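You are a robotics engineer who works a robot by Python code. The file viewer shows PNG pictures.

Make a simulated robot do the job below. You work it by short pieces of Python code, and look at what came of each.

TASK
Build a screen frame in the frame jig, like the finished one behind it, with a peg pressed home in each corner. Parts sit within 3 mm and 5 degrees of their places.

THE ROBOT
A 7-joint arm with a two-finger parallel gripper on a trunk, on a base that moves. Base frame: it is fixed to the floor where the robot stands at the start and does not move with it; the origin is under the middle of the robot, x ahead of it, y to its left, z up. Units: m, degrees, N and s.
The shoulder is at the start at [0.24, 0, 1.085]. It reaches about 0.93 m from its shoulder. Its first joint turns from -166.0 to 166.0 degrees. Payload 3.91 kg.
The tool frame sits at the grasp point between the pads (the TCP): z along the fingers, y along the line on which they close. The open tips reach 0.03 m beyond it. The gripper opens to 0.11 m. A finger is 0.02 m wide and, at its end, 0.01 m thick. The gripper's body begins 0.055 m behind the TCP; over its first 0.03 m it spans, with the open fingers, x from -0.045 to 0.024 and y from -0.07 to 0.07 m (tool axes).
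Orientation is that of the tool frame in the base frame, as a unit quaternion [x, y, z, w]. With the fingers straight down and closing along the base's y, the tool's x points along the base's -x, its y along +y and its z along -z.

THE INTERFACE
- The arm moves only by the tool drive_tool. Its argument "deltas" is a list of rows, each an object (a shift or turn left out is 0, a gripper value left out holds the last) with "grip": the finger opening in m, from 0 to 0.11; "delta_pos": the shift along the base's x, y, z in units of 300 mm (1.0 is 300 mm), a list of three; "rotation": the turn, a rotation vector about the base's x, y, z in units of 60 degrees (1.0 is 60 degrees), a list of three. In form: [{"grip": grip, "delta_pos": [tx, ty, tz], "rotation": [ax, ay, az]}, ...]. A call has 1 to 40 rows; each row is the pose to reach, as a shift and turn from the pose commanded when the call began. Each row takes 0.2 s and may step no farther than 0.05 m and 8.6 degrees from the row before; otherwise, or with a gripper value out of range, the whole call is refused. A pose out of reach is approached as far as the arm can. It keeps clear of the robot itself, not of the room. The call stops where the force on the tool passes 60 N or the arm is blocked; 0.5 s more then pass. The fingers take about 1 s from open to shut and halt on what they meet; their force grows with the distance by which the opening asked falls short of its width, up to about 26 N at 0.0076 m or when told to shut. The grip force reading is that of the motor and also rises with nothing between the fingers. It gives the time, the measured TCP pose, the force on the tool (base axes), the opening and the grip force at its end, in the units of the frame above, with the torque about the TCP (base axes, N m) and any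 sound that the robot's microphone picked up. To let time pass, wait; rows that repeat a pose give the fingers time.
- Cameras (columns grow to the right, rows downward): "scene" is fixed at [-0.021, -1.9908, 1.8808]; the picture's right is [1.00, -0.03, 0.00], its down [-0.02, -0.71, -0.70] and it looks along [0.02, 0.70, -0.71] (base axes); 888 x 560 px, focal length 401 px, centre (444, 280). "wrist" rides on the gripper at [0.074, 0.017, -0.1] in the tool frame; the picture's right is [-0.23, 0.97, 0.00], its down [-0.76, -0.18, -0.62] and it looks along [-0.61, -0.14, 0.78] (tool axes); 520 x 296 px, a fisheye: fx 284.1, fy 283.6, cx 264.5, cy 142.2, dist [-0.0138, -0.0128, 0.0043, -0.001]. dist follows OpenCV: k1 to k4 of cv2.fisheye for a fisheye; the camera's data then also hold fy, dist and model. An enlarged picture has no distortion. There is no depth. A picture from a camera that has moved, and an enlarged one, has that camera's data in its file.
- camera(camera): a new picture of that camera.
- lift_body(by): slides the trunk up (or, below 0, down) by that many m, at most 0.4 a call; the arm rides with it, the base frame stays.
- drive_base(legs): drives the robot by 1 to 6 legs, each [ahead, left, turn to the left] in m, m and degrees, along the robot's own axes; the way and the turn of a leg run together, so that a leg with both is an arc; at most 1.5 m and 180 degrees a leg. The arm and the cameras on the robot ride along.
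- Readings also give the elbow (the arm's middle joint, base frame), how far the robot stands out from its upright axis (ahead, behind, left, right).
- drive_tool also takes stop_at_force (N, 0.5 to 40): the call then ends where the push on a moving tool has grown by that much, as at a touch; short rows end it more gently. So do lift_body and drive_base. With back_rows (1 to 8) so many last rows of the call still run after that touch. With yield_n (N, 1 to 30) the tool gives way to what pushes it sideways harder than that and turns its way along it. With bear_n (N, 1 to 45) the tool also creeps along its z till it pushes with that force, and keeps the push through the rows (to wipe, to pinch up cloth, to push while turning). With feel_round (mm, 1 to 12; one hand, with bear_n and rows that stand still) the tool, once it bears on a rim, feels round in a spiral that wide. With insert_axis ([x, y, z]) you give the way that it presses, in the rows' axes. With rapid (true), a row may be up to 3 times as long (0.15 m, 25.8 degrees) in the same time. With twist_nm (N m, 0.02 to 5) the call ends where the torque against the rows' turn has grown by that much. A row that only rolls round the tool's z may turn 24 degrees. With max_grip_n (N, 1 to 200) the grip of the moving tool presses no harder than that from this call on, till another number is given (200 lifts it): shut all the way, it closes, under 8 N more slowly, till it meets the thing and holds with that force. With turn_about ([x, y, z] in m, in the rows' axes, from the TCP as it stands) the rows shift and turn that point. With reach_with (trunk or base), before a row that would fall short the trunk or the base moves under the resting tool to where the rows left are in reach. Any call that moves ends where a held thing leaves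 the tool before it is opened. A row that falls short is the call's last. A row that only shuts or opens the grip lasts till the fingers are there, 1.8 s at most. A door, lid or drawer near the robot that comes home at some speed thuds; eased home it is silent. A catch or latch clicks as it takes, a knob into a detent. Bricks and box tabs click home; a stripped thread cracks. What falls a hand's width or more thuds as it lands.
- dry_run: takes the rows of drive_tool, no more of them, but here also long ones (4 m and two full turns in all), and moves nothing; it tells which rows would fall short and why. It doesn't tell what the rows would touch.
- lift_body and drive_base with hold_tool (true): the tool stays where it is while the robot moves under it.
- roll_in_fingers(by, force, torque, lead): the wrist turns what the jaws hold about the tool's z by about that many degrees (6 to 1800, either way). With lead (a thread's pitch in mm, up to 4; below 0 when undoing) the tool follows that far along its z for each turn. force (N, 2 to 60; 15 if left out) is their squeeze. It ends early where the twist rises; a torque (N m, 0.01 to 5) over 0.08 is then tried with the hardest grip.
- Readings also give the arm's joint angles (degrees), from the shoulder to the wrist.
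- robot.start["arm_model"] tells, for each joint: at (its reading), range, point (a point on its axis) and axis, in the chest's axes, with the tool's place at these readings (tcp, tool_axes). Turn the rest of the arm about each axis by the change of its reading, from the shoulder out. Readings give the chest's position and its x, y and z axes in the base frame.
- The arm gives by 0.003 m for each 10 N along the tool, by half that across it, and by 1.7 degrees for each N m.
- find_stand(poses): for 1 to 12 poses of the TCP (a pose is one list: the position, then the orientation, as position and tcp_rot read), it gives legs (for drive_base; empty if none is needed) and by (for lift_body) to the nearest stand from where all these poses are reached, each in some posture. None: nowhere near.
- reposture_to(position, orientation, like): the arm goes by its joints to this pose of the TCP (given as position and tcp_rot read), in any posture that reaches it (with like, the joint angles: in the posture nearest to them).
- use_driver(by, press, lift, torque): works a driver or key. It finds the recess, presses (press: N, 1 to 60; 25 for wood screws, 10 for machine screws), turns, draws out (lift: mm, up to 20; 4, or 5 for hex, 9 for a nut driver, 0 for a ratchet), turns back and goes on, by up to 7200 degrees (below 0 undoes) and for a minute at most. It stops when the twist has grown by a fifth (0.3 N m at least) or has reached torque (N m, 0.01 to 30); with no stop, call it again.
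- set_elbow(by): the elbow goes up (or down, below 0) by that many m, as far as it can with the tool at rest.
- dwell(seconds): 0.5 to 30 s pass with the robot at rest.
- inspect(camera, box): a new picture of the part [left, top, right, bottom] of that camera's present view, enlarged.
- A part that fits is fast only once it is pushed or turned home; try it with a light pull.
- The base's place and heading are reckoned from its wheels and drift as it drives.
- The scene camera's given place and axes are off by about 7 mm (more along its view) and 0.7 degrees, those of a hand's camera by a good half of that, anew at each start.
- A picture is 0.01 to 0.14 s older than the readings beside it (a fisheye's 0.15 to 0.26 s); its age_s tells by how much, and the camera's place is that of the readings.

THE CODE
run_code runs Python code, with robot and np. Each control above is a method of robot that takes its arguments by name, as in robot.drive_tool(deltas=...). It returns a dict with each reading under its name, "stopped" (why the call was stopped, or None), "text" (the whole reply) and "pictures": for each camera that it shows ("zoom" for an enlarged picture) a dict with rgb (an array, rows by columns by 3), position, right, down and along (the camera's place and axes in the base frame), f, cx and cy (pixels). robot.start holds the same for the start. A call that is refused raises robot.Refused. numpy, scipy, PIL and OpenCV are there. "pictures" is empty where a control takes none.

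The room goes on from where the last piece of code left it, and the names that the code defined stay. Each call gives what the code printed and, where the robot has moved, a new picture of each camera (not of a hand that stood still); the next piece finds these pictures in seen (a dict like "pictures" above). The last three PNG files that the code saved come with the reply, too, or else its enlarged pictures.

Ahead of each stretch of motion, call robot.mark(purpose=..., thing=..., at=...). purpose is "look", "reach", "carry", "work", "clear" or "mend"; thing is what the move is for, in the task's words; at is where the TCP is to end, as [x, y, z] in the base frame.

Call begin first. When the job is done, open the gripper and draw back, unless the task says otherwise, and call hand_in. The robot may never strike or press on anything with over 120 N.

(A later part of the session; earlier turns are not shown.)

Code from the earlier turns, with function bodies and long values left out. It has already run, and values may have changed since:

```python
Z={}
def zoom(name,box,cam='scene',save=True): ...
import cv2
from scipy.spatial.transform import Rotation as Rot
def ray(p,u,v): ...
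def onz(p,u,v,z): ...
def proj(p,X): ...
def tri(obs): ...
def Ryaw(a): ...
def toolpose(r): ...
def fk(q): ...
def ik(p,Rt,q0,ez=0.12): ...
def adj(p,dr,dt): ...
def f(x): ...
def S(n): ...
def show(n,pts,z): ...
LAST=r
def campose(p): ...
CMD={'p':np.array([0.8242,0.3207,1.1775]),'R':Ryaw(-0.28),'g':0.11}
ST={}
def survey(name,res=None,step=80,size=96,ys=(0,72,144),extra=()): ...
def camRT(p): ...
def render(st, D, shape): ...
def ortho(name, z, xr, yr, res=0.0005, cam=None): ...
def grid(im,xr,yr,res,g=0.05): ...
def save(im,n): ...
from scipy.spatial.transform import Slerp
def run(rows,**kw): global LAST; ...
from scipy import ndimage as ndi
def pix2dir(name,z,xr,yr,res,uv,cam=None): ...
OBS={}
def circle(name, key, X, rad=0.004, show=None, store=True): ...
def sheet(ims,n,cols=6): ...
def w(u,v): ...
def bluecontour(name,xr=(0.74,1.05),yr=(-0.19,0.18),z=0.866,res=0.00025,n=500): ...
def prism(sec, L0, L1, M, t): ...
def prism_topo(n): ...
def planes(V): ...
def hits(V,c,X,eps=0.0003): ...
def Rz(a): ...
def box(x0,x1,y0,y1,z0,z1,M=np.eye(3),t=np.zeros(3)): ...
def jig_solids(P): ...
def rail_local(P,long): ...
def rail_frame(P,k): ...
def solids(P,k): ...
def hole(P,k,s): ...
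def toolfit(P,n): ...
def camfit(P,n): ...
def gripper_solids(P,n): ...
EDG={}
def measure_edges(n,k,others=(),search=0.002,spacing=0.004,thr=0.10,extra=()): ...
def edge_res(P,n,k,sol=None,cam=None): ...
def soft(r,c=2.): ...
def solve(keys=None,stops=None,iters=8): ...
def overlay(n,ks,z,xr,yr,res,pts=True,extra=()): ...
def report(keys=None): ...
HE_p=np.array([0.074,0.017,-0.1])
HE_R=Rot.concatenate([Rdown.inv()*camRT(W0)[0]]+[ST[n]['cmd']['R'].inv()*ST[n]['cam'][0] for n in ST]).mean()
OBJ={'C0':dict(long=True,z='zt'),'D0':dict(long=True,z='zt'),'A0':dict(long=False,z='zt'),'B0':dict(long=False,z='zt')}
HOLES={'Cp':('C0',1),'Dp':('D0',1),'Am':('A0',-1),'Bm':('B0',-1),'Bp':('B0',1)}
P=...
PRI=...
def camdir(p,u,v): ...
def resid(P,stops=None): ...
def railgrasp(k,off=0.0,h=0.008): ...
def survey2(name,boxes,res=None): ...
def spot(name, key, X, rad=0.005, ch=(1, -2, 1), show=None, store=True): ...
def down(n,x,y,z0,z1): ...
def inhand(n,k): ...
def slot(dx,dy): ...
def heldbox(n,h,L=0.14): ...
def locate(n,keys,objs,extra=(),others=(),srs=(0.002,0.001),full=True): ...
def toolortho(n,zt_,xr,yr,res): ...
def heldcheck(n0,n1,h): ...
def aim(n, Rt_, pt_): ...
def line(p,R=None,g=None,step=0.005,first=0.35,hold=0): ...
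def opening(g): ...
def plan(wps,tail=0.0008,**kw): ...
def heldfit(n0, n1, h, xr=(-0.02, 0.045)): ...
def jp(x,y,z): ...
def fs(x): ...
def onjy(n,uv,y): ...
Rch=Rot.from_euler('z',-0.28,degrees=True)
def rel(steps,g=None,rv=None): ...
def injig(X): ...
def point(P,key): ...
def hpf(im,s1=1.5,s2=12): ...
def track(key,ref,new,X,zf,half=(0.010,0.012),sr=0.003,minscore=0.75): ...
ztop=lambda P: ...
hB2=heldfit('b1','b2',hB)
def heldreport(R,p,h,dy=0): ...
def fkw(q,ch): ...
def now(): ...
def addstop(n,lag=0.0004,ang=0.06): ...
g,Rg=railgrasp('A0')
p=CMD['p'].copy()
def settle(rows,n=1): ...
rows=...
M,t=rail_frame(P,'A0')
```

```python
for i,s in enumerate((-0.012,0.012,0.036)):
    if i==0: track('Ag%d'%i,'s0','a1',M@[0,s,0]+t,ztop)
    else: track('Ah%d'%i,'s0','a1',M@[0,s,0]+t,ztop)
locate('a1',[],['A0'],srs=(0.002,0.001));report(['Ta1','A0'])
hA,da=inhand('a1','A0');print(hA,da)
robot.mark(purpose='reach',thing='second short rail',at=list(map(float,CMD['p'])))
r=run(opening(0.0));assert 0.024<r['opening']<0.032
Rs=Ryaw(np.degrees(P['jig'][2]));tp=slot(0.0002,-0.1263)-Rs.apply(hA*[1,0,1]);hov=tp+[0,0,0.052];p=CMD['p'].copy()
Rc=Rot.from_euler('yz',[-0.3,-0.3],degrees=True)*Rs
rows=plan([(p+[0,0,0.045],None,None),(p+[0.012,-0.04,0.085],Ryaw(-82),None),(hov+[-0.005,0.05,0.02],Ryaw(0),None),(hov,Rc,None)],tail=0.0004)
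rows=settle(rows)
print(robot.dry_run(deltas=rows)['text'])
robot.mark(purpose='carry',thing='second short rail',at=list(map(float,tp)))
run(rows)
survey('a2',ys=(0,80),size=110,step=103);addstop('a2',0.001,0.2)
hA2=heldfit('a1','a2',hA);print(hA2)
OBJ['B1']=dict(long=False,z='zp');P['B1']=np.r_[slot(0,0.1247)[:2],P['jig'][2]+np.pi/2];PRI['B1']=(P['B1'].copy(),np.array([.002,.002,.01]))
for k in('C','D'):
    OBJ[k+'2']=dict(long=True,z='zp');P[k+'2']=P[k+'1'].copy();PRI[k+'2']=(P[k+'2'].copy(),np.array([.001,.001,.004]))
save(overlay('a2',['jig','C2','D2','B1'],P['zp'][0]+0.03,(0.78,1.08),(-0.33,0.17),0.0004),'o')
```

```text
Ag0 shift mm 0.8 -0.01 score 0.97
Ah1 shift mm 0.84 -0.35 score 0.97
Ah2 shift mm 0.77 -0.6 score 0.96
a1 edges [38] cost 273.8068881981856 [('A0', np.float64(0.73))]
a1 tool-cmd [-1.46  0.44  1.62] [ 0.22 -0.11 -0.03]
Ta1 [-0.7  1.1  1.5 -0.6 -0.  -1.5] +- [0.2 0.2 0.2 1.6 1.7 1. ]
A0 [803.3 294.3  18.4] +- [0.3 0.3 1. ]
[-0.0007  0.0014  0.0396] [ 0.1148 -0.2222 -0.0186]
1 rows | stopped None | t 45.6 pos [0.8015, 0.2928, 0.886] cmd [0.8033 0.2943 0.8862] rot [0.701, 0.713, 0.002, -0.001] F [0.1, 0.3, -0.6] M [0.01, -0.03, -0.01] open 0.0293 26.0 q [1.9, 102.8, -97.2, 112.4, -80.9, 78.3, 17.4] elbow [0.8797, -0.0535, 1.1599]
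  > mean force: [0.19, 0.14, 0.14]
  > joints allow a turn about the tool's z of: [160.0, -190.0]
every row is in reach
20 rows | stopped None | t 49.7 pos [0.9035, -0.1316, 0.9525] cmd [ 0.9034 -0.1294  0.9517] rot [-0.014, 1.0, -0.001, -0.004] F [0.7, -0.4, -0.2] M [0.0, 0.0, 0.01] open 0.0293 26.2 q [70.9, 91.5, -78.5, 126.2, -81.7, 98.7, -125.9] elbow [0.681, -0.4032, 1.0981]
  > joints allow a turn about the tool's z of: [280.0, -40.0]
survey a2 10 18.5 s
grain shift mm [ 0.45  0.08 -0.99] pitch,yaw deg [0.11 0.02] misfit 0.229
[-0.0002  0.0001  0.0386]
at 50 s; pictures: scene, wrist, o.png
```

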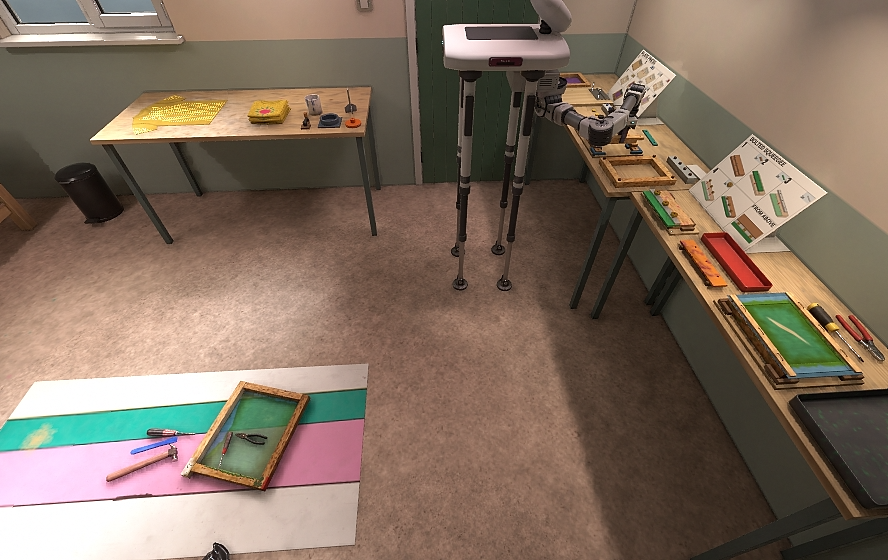

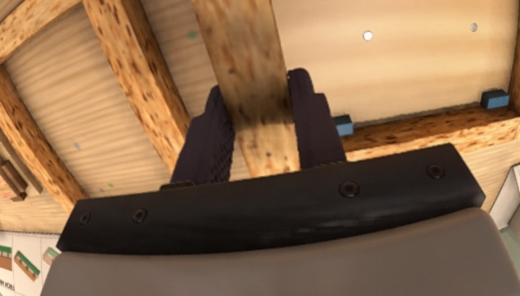

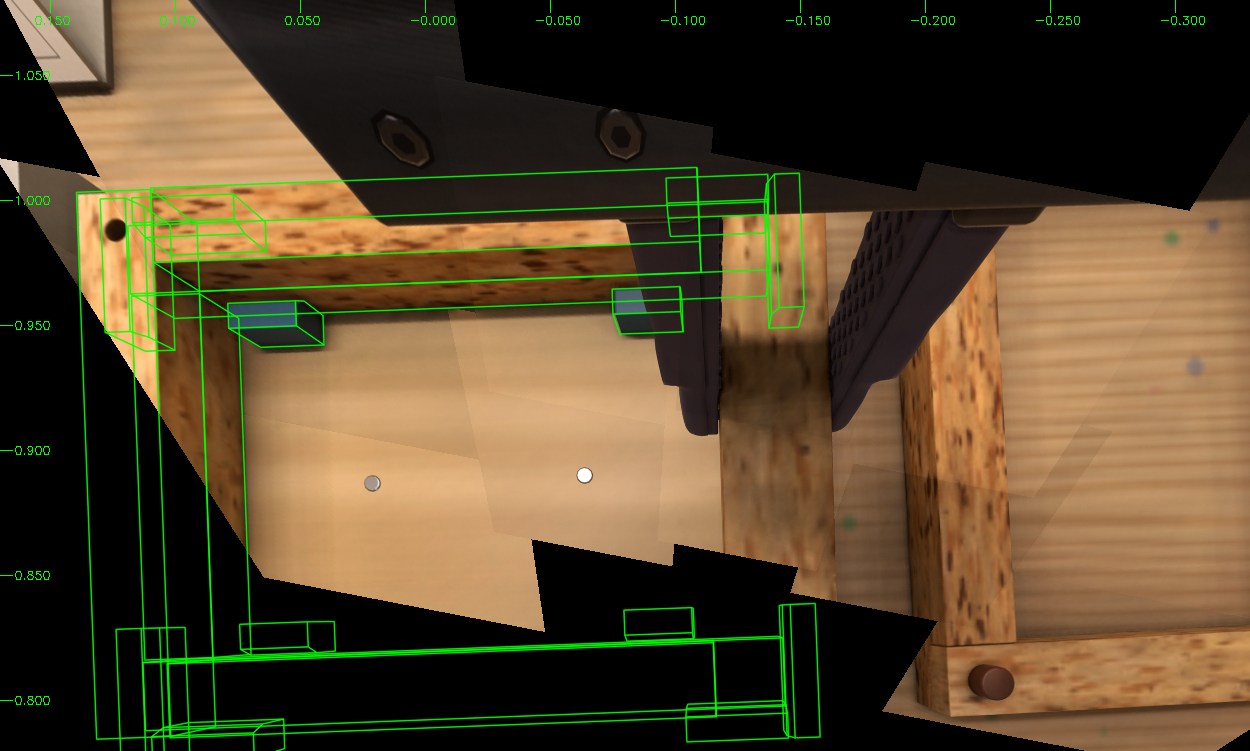

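```python
HOLES.update({'B1f':('B1',-1),'B1n':('B1',1)})
locate('a2',[('sc1',.0038),('sc2',.0038),('B1f',.0044)],['jig','D2','B1'],extra=[heldbox('a2',hA2,0.11)],srs=(0.0015,0.001));report(['Ta2','B1','D2'])
heldreport(*toolfit(P,'a2'),hA2);heldreport(*now(),hA2)
for k in('B1','D2'): print(k,injig(hole(P,k,1)),injig(hole(P,k,-1)))
def blend(n,w=0.6):
    R1,p1=toolfit(P,n);R2,p2=now();return Rot.concatenate([R1,R2]).mean([w,1-w]),w*p1+(1-w)*p2
Rn,pn=blend('a2');tp=slot(0.0002,-0.1263)-Rs.apply(hA2)
d=(tp+[0,0,0.0185]-pn)*1000;rv=np.degrees((Rs*Rn.inv()).as_rotvec())*[0.5,0.5,1];print(d,rv)
assert np.linalg.norm(d[:2])<3 and abs(rv).max()<1
robot.mark(purpose='carry',thing='second short rail',at=list(map(float,tp)))
run(rel([[d[0],d[1],d[2]*s] for s in(0.25,0.65,0.92,0.99,1,1)],rv=rv))
survey('a3',ys=(0,80),size=110,step=103);addstop('a3',0.0007,0.1)
locate('a3',[('sc1',.0038),('sc2',.0038)],['jig','B1'],others=['D2'],extra=[heldbox('a3',hA2,0.11)],srs=(0.0015,0.001));report(['Ta3'])
heldreport(*toolfit(P,'a3'),hA2);heldreport(*now(),hA2)
zoom('z',[585,128,655,168])
```

```text
a2 edges [32, 15, 33] cost 281.24888721998707 [('jig', np.float64(0.09)), ('D2', np.float64(0.22)), ('B1', np.float64(0.13))]
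a2 tool-cmd [-0.32 -1.59  0.97] [-0.19  0.65 -0.14]
Ta2 [ 0.8  1.  -0.7 -0.7 -0.7 -0.4] +- [0.4 0.4 0.6 2.2 2.1 1. ]
B1 [ 893.9  120.8 1607.5] +- [0.3 0.4 4.2]
D2 [994.8   0.1  38.3] +- [0.4 0.4 3.6]
end [ -95.82 -127.12   54.64]
end [  94.17 -128.55   53.46]
end [ -96.65 -128.12   55.37]
end [  93.34 -129.47   54.07]
B1 [-95.7046 124.167   29.5351] [ 94.2987 124.1621  29.5351]
D2 [ 95.5082 124.8805  14.7675] [  95.9089 -125.1617   14.7675]
[  1.0372   1.8431 -35.8183] [ 0.0908 -0.1817  0.4328]
6 rows | stopped None | t 51.0 pos [0.9049, -0.1288, 0.9188] cmd [ 0.9044 -0.1276  0.9159] rot [-0.021, 1.0, 0.004, 0.006] F [-2.1, -1.6, 3.6] M [0.06, -0.34, -0.09] open 0.0293 25.8 q [71.4, 88.9, -82.7, 127.5, -86.7, 95.8, -126.4] elbow [0.6729, -0.4042, 1.0838]
  > joints allow a turn about the tool's z of: [300.0, -40.0]
survey a3 10 20.1 s
a3 edges [27, 5] cost 285.4713036176213 [('jig', np.float64(0.11)), ('B1', np.float64(0.32))]
a3 tool-cmd [-0.36 -1.4   3.78] [ 0.21 -0.11  0.22]
Ta3 [ 0.5  0.4 -0.3 -1.3  0.2  2.6] +- [0.3 0.3 0.4 1.4 1.4 0.8]
end [ -94.05 -126.06   20.15]
end [  95.94 -124.79   22.14]
end [ -94.52 -126.16   20.39]
end [  95.46 -125.38   22.42]
z {'f': 5083.3, 'cx': -1788.7, 'cy': 1954.5}
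at 51 s; pictures: scene, wrist, c.png, z.png
```

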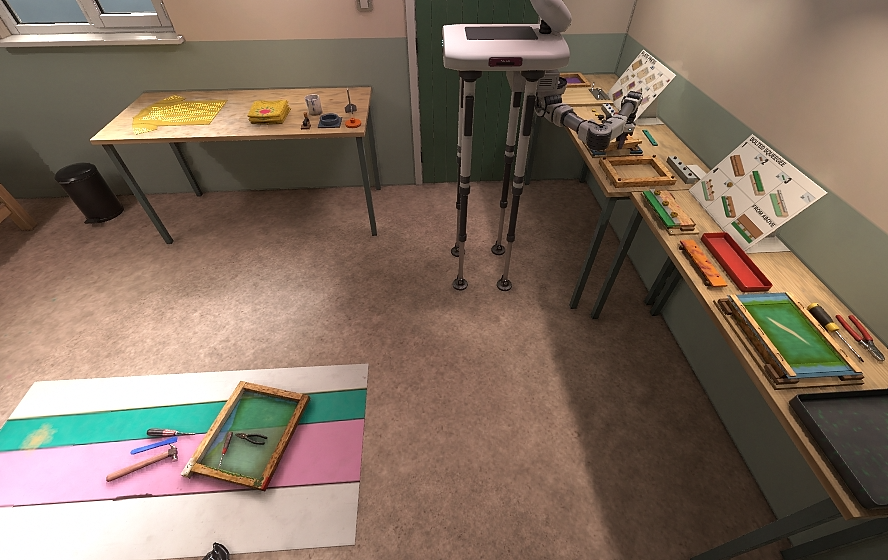

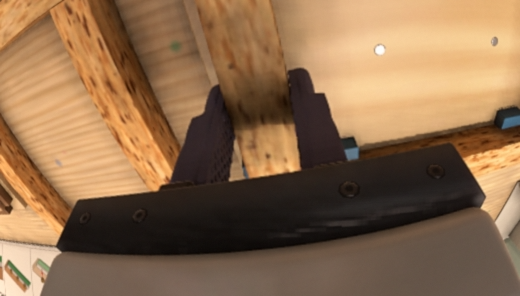

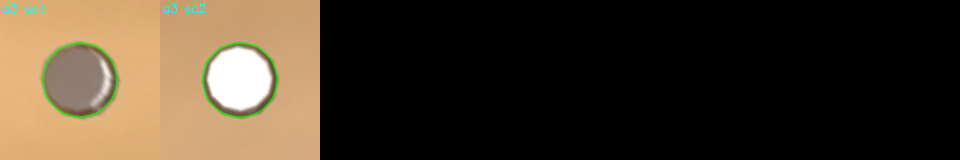

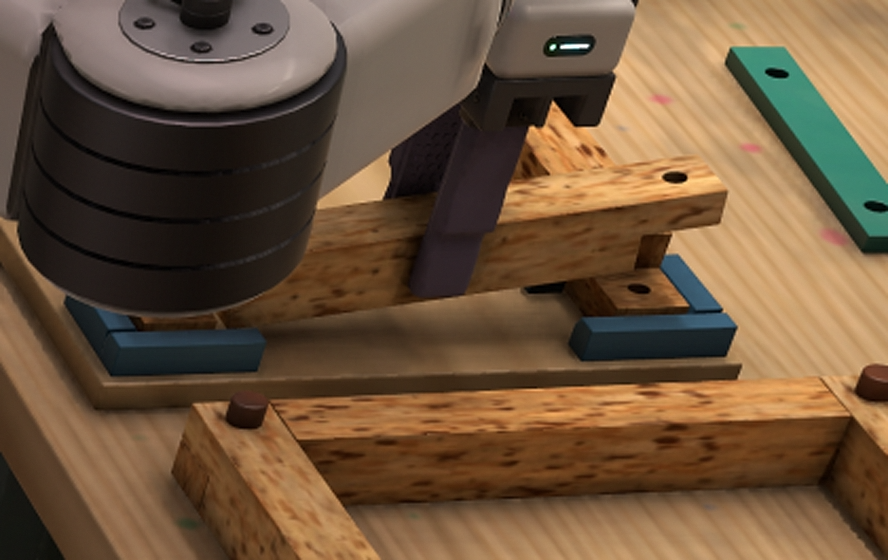

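```python
def heldfit2(n0,n1,h,starts,xr=(-0.018,0.042)):
    yr=(-0.011,0.011);he=P['he'];Rhe=HE_R*Rot.from_rotvec(he[3:]);phe=HE_p+he[:3]
    X,Y=np.meshgrid(np.arange(xr[1],xr[0],-0.0002),np.arange(yr[0],yr[1],0.0002),indexing='ij');Q=np.stack([X.ravel(),Y.ravel(),np.zeros(X.size)],1)
    def hp(im): g=np.log(im.astype(np.float32).mean(2)+10);g=cv2.GaussianBlur(g,(0,0),1.2)-cv2.GaussianBlur(g,(0,0),8);g=g-g.mean(1,keepdims=True);return g/g.std()
    def img(n,o,rv): return hp(render(ST[n],(Rot.from_rotvec(rv).apply(Q)+o-phe)@Rhe.as_matrix(),X.shape))
    o0=np.array([0,h[1],h[2]-0.03]);A=img(n0,o0,[0,0,0])
    def f(x): return (img(n1,np.array([0,0,o0[2]])+x[:3]*1e-3,np.radians([0,x[3],x[4]]))-A).ravel()
    c=sorted((np.mean(f(np.array(s,float))**2),tuple(s)) for s in starts);x=np.array(c[0][1],float)
    for it in range(10):
        r0=f(x);J=np.stack([(f(x+e*0.15)-f(x-e*0.15))/0.3 for e in np.eye(5)],1);x=x-np.linalg.lstsq(J,r0,rcond=None)[0]
    print('start',c[0],'grain shift mm',x[:3].round(2),'pitch,yaw deg',x[3:].round(2),'misfit',np.mean(f(x)**2).round(3))
    Rh=Rot.from_rotvec(np.radians([0,x[3],x[4]]))
    return np.array([0,0,o0[2]])+x[:3]*1e-3+Rh.apply([h[0],0,0.03]),Rh
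hA3,RhA=heldfit2('a2','a3',hA2,[(dx,0,dz,pt,0) for dx in np.arange(-4,4.1,1) for dz in(-1,0,1) for pt in(-8,-6,6,8)]);print(hA3)
def heldreport(R,p,h,Rh=Rot.identity()):
    for s in(-1,1): print('lower corner',injig(p+R.apply(h+Rh.apply([-s*0.0796,0,0]))).round(2),' hole top',injig(p+R.apply(h+Rh.apply([-s*0.095,0,-0.0297]))).round(2))
heldreport(*toolfit(P,'a3'),hA3,RhA)
Mj=Rz(P['jig'][2]);oj=slot(0,0)
print('scene: A hole',onjy('z',(674,177),-0.125),'D hole',onjy('z',(639,289),-0.1252))
zoom('z2',[625,134,650,156])
save(np.hstack([toolortho(n,hA2[2]-0.03,(-0.03,0.05),(-0.025,0.025),0.0001) for n in('a2','a3')]),'held')
```

```text
start (np.float32(0.12515345), (np.float64(1.0), 0, 0, -6, 0)) grain shift mm [ 1.23  0.01 -0.09] pitch,yaw deg [-5.82  0.04] misfit 0.116
[-0.002   0.      0.0384]
lower corner [ -76.35 -125.93   12.53]  hole top [ -94.97 -126.18   40.33]
lower corner [  81.85 -125.05   30.32]  hole top [  93.84 -125.13   61.56]
scene: A hole [  92.9673 -125.       61.8802] D hole [  95.5164 -125.2      14.6452]
z2 {'f': 6411.3, 'cx': -2652.0, 'cy': 2440.0}
at 51 s; pictures: z2.png, held.png
```

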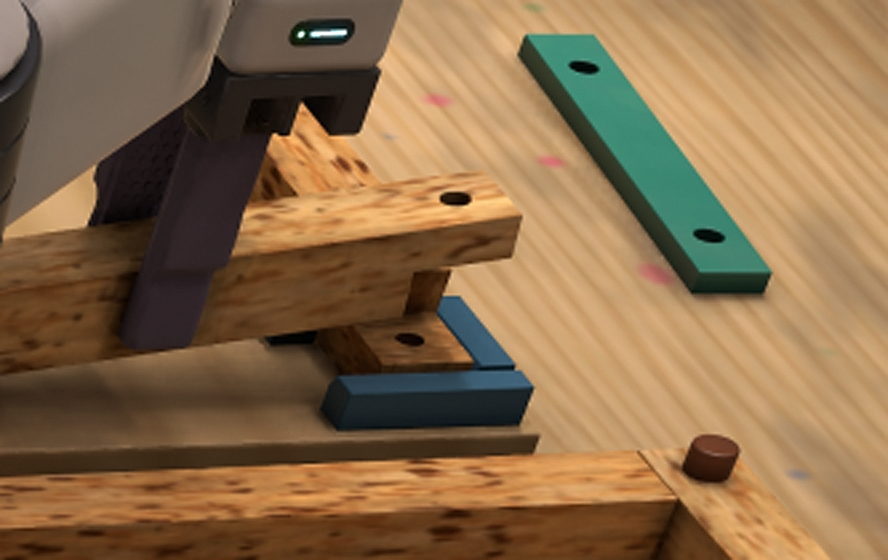

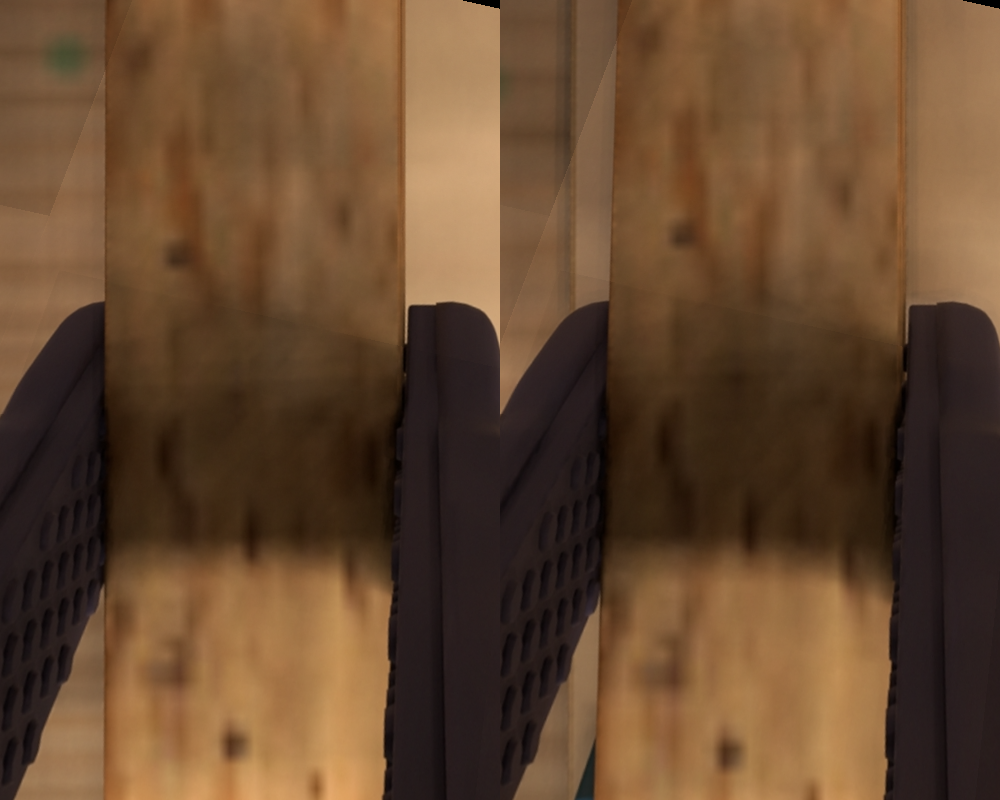

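```python
bp=np.array([-0.0003,-0.0013,0.0008]);bR=Rot.from_rotvec(np.radians([0,0.55,0.15]))
Rn,pn=toolfit(P,'a3')
R2=Rs*RhA.inv();p2=slot(-0.0001,-0.1272)+[0,0,0.0195]-R2.apply(hA3)
p1=pn+[-0.0005,-0.0019,0.002]
def rowsto(poses,g=None):
    return [dict(grip=float(CMD['g'] if g is None else g),delta_pos=[float(a) for a in (p-CMD['p'])/0.3],rotation=[float(a) for a in np.degrees((R*CMD['R'].inv()).as_rotvec())/60]) for p,R in poses]
sl=Slerp([0,1],Rot.concatenate([Rn,R2]))
seq=[(pn+[0,0,0.002],Rn),(p1,Rn)]+[(p1+(p2-p1)*s,sl(s)) for s in(0.15,0.45,0.8,0.98,1,1)]
for p,R in seq: heldreport(R,p,hA3,RhA)
rows=rowsto([(p-bp,bR.inv()*R) for p,R in seq])
robot.mark(purpose='mend',thing='second short rail',at=list(map(float,p2)))
run(rows)
survey('a4',ys=(0,80),size=110,step=103);addstop('a4',0.0007,0.1)
hA4,RhA4=heldfit2('a2','a4',hA2,[(1.2,0,0,-5.8,0)])
locate('a4',[('sc2',.0038)],['jig','B1'],others=['D2'],extra=[heldbox('a4',hA2,0.11)],srs=(0.0015,0.001));report(['Ta4'])
heldreport(*toolfit(P,'a4'),hA4,RhA4);heldreport(*now(),hA4,RhA4)
zoom('z',[585,128,655,168])
```

```text
lower corner [ -76.35 -125.93   14.53]  hole top [ -94.97 -126.18   42.33]
lower corner [  81.85 -125.05   32.32]  hole top [  93.84 -125.13   63.56]
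lower corner [ -76.92 -127.81   14.53]  hole top [ -95.54 -128.06   42.33]
lower corner [  81.28 -126.93   32.32]  hole top [  93.27 -127.01   63.56]
lower corner [ -77.4  -127.73   15.24]  hole top [ -95.55 -127.94   43.35]
lower corner [  81.08 -126.96   30.37]  hole top [  93.59 -127.03   61.4 ]
lower corner [ -78.29 -127.56   16.7 ]  hole top [ -95.49 -127.7    45.4 ]
lower corner [  80.6  -127.03   26.5 ]  hole top [  94.15 -127.07   57.09]
lower corner [ -79.22 -127.36   18.46]  hole top [ -95.28 -127.41   47.81]
lower corner [  79.94 -127.11   22.03]  hole top [  94.67 -127.12   52.07]
lower corner [ -79.65 -127.25   19.4 ]  hole top [ -95.12 -127.26   49.06]
lower corner [  79.55 -127.16   19.75]  hole top [  94.88 -127.15   49.49]
lower corner [ -79.7  -127.24   19.5 ]  hole top [ -95.1  -127.24   49.2 ]
lower corner [  79.5  -127.16   19.5 ]  hole top [  94.9  -127.16   49.2 ]
lower corner [ -79.7  -127.24   19.5 ]  hole top [ -95.1  -127.24   49.2 ]
lower corner [  79.5  -127.16   19.5 ]  hole top [  94.9  -127.16   49.2 ]
8 rows | stopped None | t 52.9 pos [0.9052, -0.13, 0.9176] cmd [ 0.9059 -0.1291  0.917 ] rot [-0.022, 0.999, 0.001, -0.048] F [1.5, 0.1, -1.4] M [0.02, 0.0, 0.0] open 0.0293 25.8 q [69.2, 92.7, -84.1, 123.3, -80.0, 96.7, -127.8] elbow [0.6858, -0.4014, 1.0958]
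  > joints allow a turn about the tool's z of: [310.0, -40.0]
survey a4 10 19.0 s
start (np.float32(0.1888349), (1.2, 0, 0, -5.8, 0)) grain shift mm [ 1.33  0.01 -0.04] pitch,yaw deg [-6.02  0.06] misfit 0.183
a4 edges [24, 1] cost 287.3229803473608 [('jig', np.float64(0.08))]
a4 tool-cmd [-0.68 -0.67  1.14] [0.16 0.28 0.29]
Ta4 [ 0.8  0.5 -0.1 -0.5 -0.  -0.4] +- [0.3 0.3 0.4 1.5 1.7 0.8]
lower corner [ -79.79 -126.58   19.21]  hole top [ -95.44 -126.71   48.78]
lower corner [  79.4  -126.16   20.54]  hole top [  94.55 -126.19   50.37]
lower corner [ -80.56 -127.06   19.27]  hole top [ -96.21 -127.21   48.84]
lower corner [  78.63 -126.57   20.6 ]  hole top [  93.78 -126.61   50.43]
z {'f': 5083.3, 'cx': -1788.7, 'cy': 1954.5}
at 53 s; pictures: scene, wrist, c.png, z.png
```

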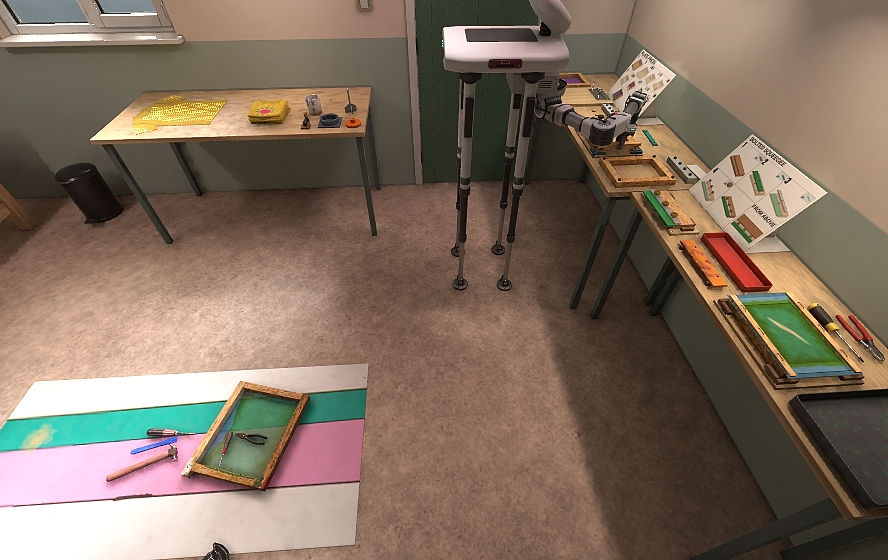

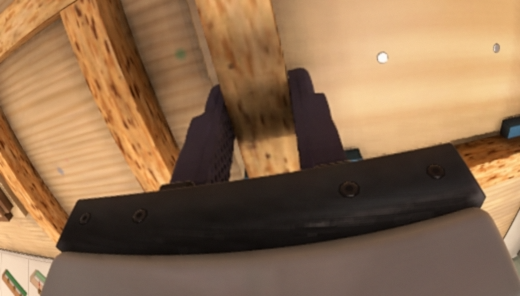

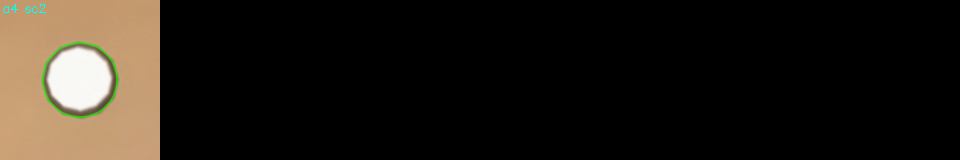

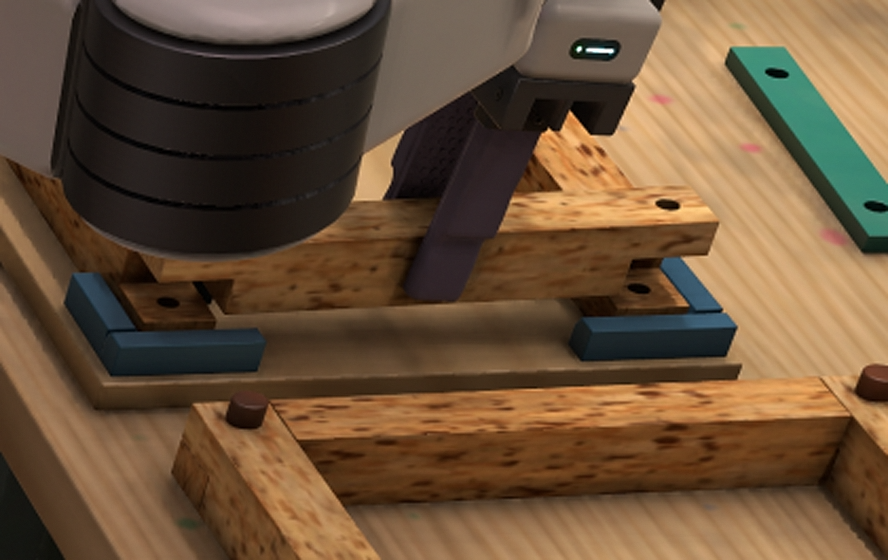

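```python
zoom('z1',[592,145,608,156]);zoom('z2',[630,140,646,156])
def up(n,box,k=3):
    im=Z[n]['rgb'][box[1]:box[3],box[0]:box[2]];return cv2.resize(im,None,fx=k,fy=k,interpolation=cv2.INTER_CUBIC)
print('A hole',onjy('z',(667,204),-0.1262),'D hole',onjy('z',(639,289),-0.1252),'C hole',onjy('z',(168,302),-0.1252))
def blob(n,uv,r=22):
    im=Z[n]['rgb'].astype(float).mean(2);u,v=map(int,uv);w=im[v-r//2:v+r//2+1,u-r:u+r+1];m=np.clip(0.6*np.median(w)-w,0,None);m=np.minimum(m,m.max()*0.6);lab,_=ndi.label(m>0);m=m*(lab==lab[r//2,r]);c=ndi.center_of_mass(m);return np.array([u-r+c[1],v-r//2+c[0]])
for nm,uv,y in(('A',(667,204),-.1262),('D',(639,289),-.1252),('C',(168,302),-.1252)): b=blob('z',uv);print(nm,b,onjy('z',b,y))
```

```text
z1 {'f': 6411.3, 'cx': -2052.0, 'cy': 2352.0}
z2 {'f': 6411.3, 'cx': -2660.0, 'cy': 2392.0}
A hole [  93.4731 -126.2      51.2286] D hole [  95.5164 -125.2      14.6452] C hole [ -96.3562 -125.2      15.2744]
A [667.5789 204.3416] [  93.7608 -126.2      51.0769]
D [638.4903 288.296 ] [  95.1977 -125.2      14.9575]
C [167.696  302.0715] [ -96.4717 -125.2      15.2475]
at 53 s; pictures: z1.png, z2.png
```

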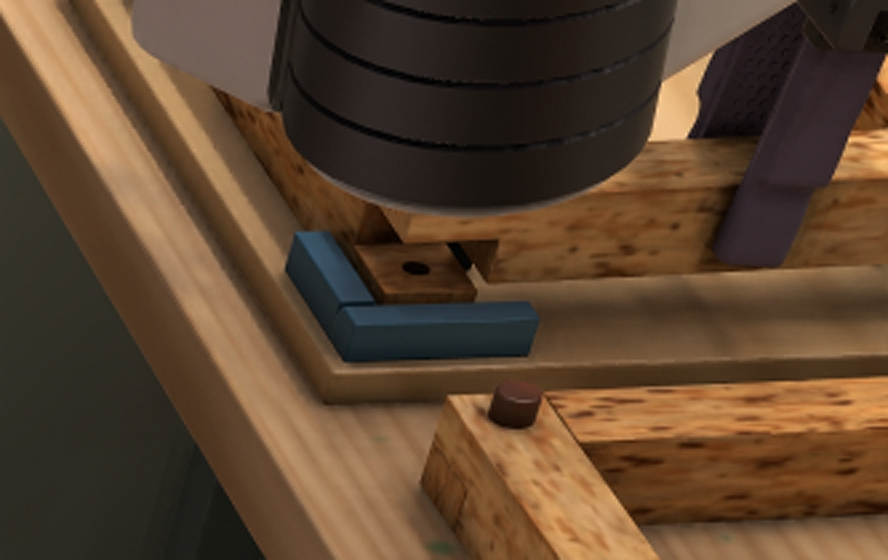

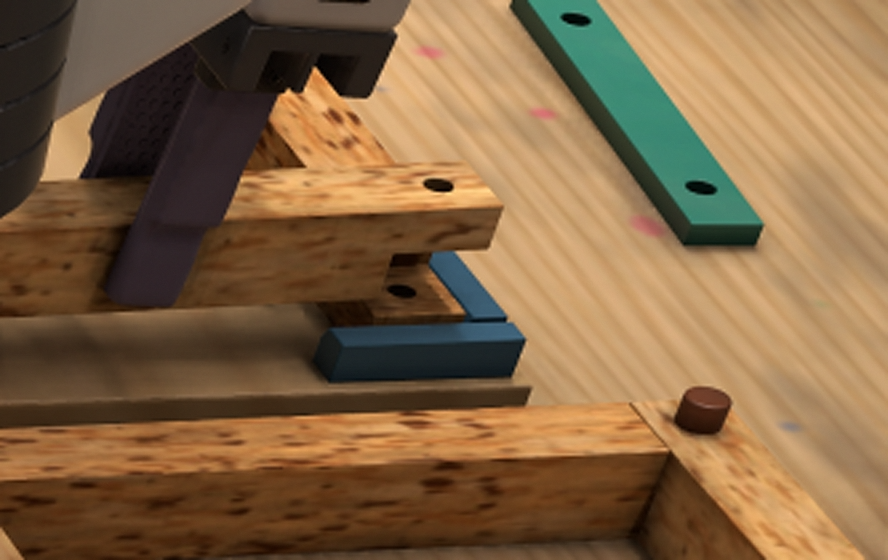

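```python
robot.mark(purpose='carry',thing='second short rail',at=list(map(float,CMD['p']+[0.0002,0.0007,-0.021])))
r=run(rel([(0.1,0,-2),(0.2,0,-4.5),(0.2,0,-7),(0.2,0.7,-9.5),(0.2,0.7,-13),(0.2,0.7,-17),(0.2,0.7,-20),(0.2,0.7,-21.3),(0.2,0.7,-21.3),(0.2,0.7,-21.3)]),stop_at_force=10)
heldreport(*now(),hA4,RhA4)
zoom('z',[585,128,655,168])
```

```text
10 rows | stopped None | t 55.0 pos [0.9069, -0.13, 0.8987] cmd [ 0.9061 -0.1284  0.8957] rot [-0.02, 0.998, -0.002, -0.051] F [0.6, -0.9, 6.3] M [-0.09, 0.27, 0.02] open 0.0293 26.3 q [68.8, 91.4, -86.6, 123.2, -82.2, 95.7, -127.7] elbow [0.6905, -0.4002, 1.0887]
  > mean force: [0.88, -1.48, 6.19]
  > joints allow a turn about the tool's z of: [310.0, -40.0]
lower corner [ -80.07 -126.13    0.51]  hole top [ -95.49 -126.18   30.2 ]
lower corner [  79.13 -125.84    0.62]  hole top [  94.51 -125.84   30.33]
z {'f': 5083.3, 'cx': -1788.7, 'cy': 1954.5}
at 55 s; pictures: scene, wrist, z.png
```

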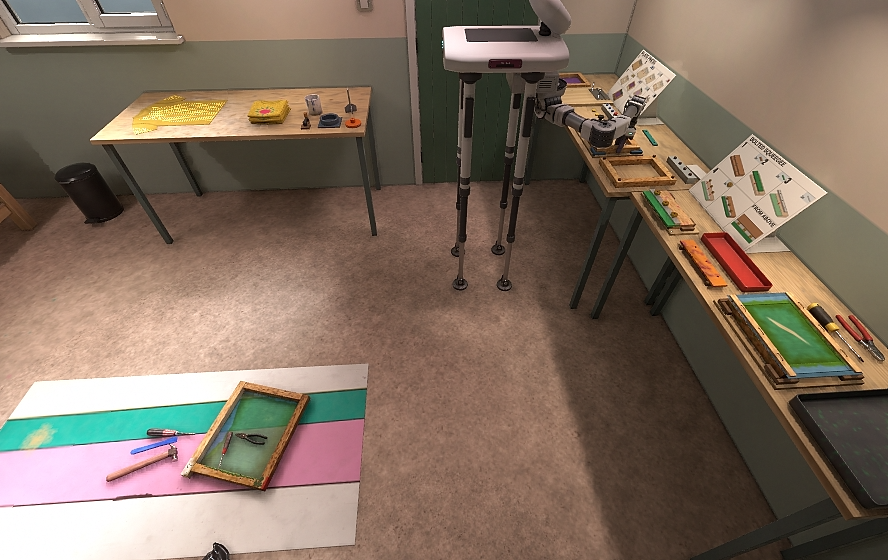

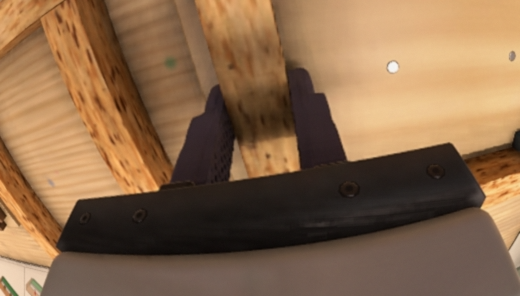

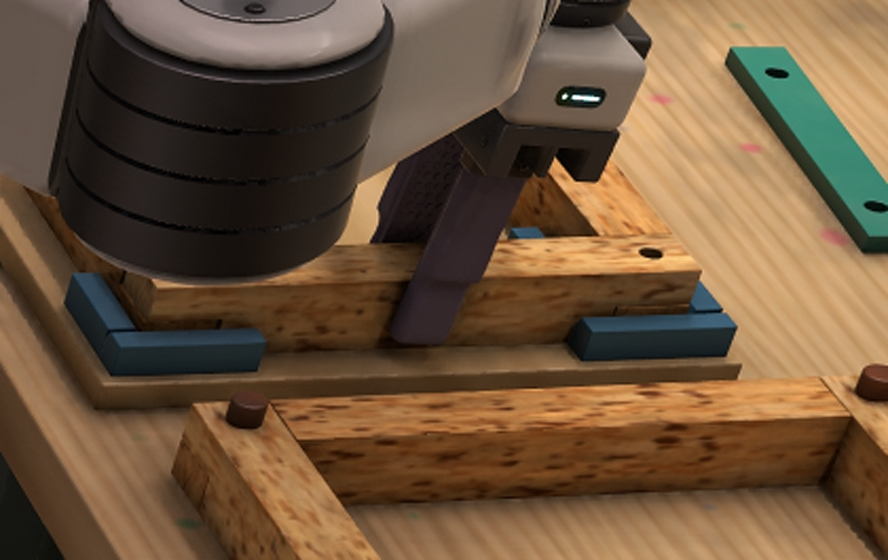

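```python
survey('a5',ys=(),extra=[(0,150,110,296),(300,20,410,130),(410,20,520,130)]);addstop('a5')
save(ST['a5']['tiles'][0]['rgb'],'k1')
zoom('k2',[0,160,90,296],cam='wrist')
zoom('card2',[660,120,780,220])
for uv,z in(((268,396),P['zt'][0]),): b=onz(S('card2'),*uv,z);print(b)
for nm,uv in{'p1':(329,165),'p2':(406,249),'p3':(486,337),'p4':(570,428)}.items(): print(nm,onz(S('pegs'),*uv,0.898))
for nm,uv in{'top':(222,152),'top2':(535,504),'top3':(670,497)}.items(): print(nm,onz(S('pegs'),*uv,0.888))
print(onz(S('pegs'),182,236,P['zt'][0]))
save(grid(ortho('s0',0.89,(1.0,1.3),(-0.62,-0.2),0.0004),(1.0,1.3),(-0.62,-0.2),0.0004),'o')
```

```text
survey a5 3 5.0 s
k2 {'f': 502.2, 'cx': 877.8, 'cy': -14.1}
card2 {'f': 2244.0, 'cx': -1101.6, 'cy': 896.0}
[ 1.1289 -0.4645  0.8479]
p1 [ 1.1376 -0.2552  0.898 ]
p2 [ 1.1394 -0.3041  0.898 ]
p3 [ 1.141  -0.3535  0.898 ]
p4 [ 1.143  -0.4028  0.898 ]
top [ 1.1203 -0.2289  0.888 ]
top2 [ 1.1268 -0.426   0.888 ]
top3 [ 1.1667 -0.4233  0.888 ]
[ 1.1328 -0.2083  0.8479]
at 55 s; pictures: k2.png, card2.png, o.png
```

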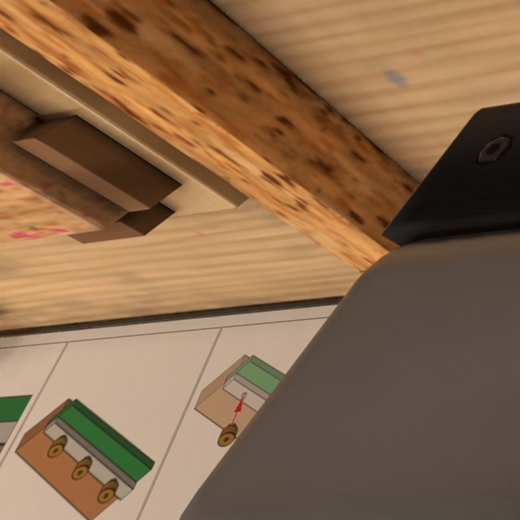

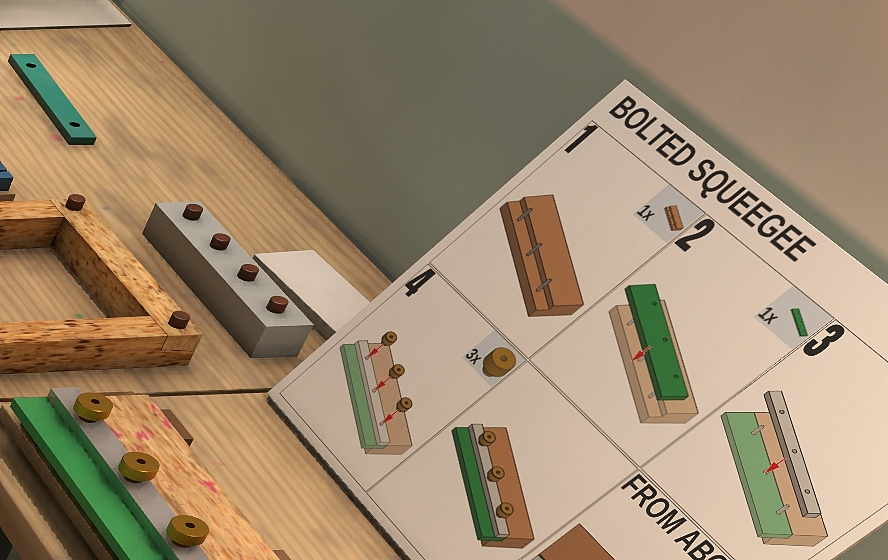

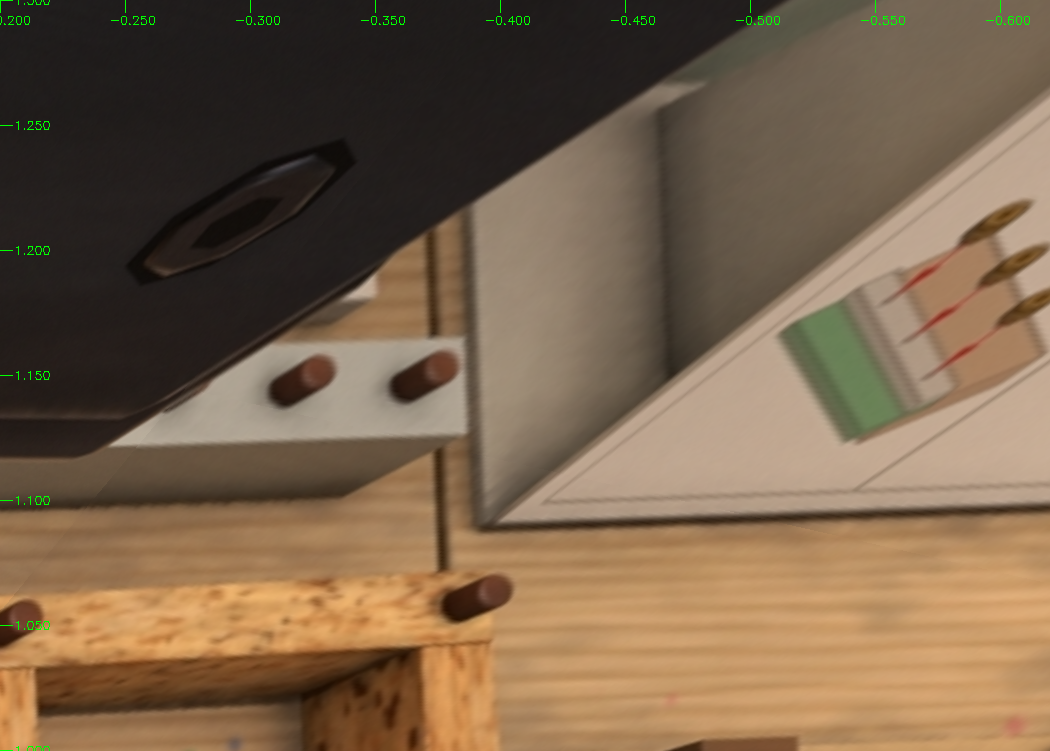

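```python
def r0(u,v):
    R,c=ST['s0']['fit'];X=np.array([1.3-v*.0004,-0.2-u*.0004,0.89]);return c,(X-c)/np.linalg.norm(X-c)
def tri2(rs):
    A=sum(np.eye(3)-np.outer(d,d) for o,d in rs);b=sum((np.eye(3)-np.outer(d,d))@o for o,d in rs);X=np.linalg.solve(A,b);return X,[round(float(np.linalg.norm(np.cross(X-o,d)))*1000,1) for o,d in rs]
print('p4',tri2([r0(441,367),ray(S('pegs'),570,428)]));print('p3',tri2([r0(318,371),ray(S('pegs'),486,337)]))
print('block',tri2([r0(467,434),ray(S('pegs'),535,504)]))
print('card corner',tri2([r0(492,524),ray(S('card2'),270,395)]))
o,d1=ray(S('card2'),270,395);_,d2=ray(S('card2'),625,79);N=np.cross(d1,d2)
for uv in((492,524),(770,306),(1049,90)):
    c,d=r0(*uv);print('card edge',c+d*(N@(o-c))/(N@d))
print('model peg',tri2([r0(494,592),ray(S('model'),813,348)]),'model top',tri2([r0(492,572),ray(S('model'),856,382)]))
```

```text
p4 (array([ 1.1572, -0.3835,  0.8861]), [0.0, 0.0])
p3 (array([ 1.1553, -0.3336,  0.8862]), [0.1, 0.1])
block (array([ 1.1384, -0.41  ,  0.8777]), [0.2, 0.2])
card corner (array([ 1.1248, -0.4703,  0.852 ]), [1.2, 1.2])
card edge [ 1.1242 -0.4708  0.8509]
card edge [ 1.1577 -0.4682  0.9083]
card edge [ 1.1827 -0.4667  0.952 ]
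model peg (array([ 1.0662, -0.4047,  0.8863]), [0.1, 0.1]) model top (array([ 1.0815, -0.4199,  0.8782]), [0.6, 0.6])
at 55 s; pictures: none, as the robot has not moved
```

```python
robot.mark(purpose='clear',thing='second short rail',at=list(map(float,CMD['p']+[0,0,0.04])))
run(opening(0.05))
PEG=[np.array([1.1517+0.0018*i,-0.2336-0.05*i,0.886]) for i in range(4)]
Rq=Ryaw(-88);p=CMD['p'].copy();look=np.array([1.148,-0.228,0.975])
rows=settle(plan([(p+[0.003,0,0.034],None,0.05),(p+[0.04,-0.015,0.07],Ryaw(-10),0.045),(look+[-0.03,0.012,0.006],Ryaw(-84),0.032),(look,Rq,0.03)],tail=0.0004))
print(robot.dry_run(deltas=rows)['text'])
robot.mark(purpose='reach',thing='first peg',at=list(map(float,PEG[0]+[0,0,0.0235])))
run(rows)
survey('p1a',ys=(0,80),size=96,step=71);addstop('p1a')
save(grid(ortho('p1a',0.886,(0.95,1.25),(-0.42,-0.14),0.00025),(0.95,1.25),(-0.42,-0.14),0.00025),'o')
zoom('frame',[580,115,665,170])
```

```text
1 rows | stopped None | t 56.6 pos [0.9069, -0.13, 0.8987] cmd [ 0.9061 -0.1284  0.8957] rot [-0.02, 0.998, -0.002, -0.051] F [-0.5, 0.1, -0.2] M [0.0, -0.03, 0.01] open 0.0501 0.0 q [68.8, 91.5, -86.6, 123.2, -82.2, 95.7, -127.7] elbow [0.687, -0.3979, 1.0874]
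  > mean force: [-0.01, -0.08, 0.05]
  > joints allow a turn about the tool's z of: [310.0, -40.0]
every row is in reach
18 rows | stopped None | t 60.9 pos [1.1477, -0.2277, 0.976] cmd [ 1.148 -0.228  0.975] rot [0.693, 0.721, 0.003, -0.002] F [-0.3, -0.9, -0.4] M [0.02, -0.01, -0.01] open 0.0304 0.1 q [46.3, 100.3, -89.0, 64.4, -80.8, 95.3, -73.8] elbow [0.7981, -0.3087, 1.14]
  > joints allow a turn about the tool's z of: [250.0, -90.0]
survey p1a 14 28.2 s
frame {'f': 4079.9, 'cx': -1373.5, 'cy': 1680.0}
at 61 s; pictures: scene, wrist, o.png, frame.png
```

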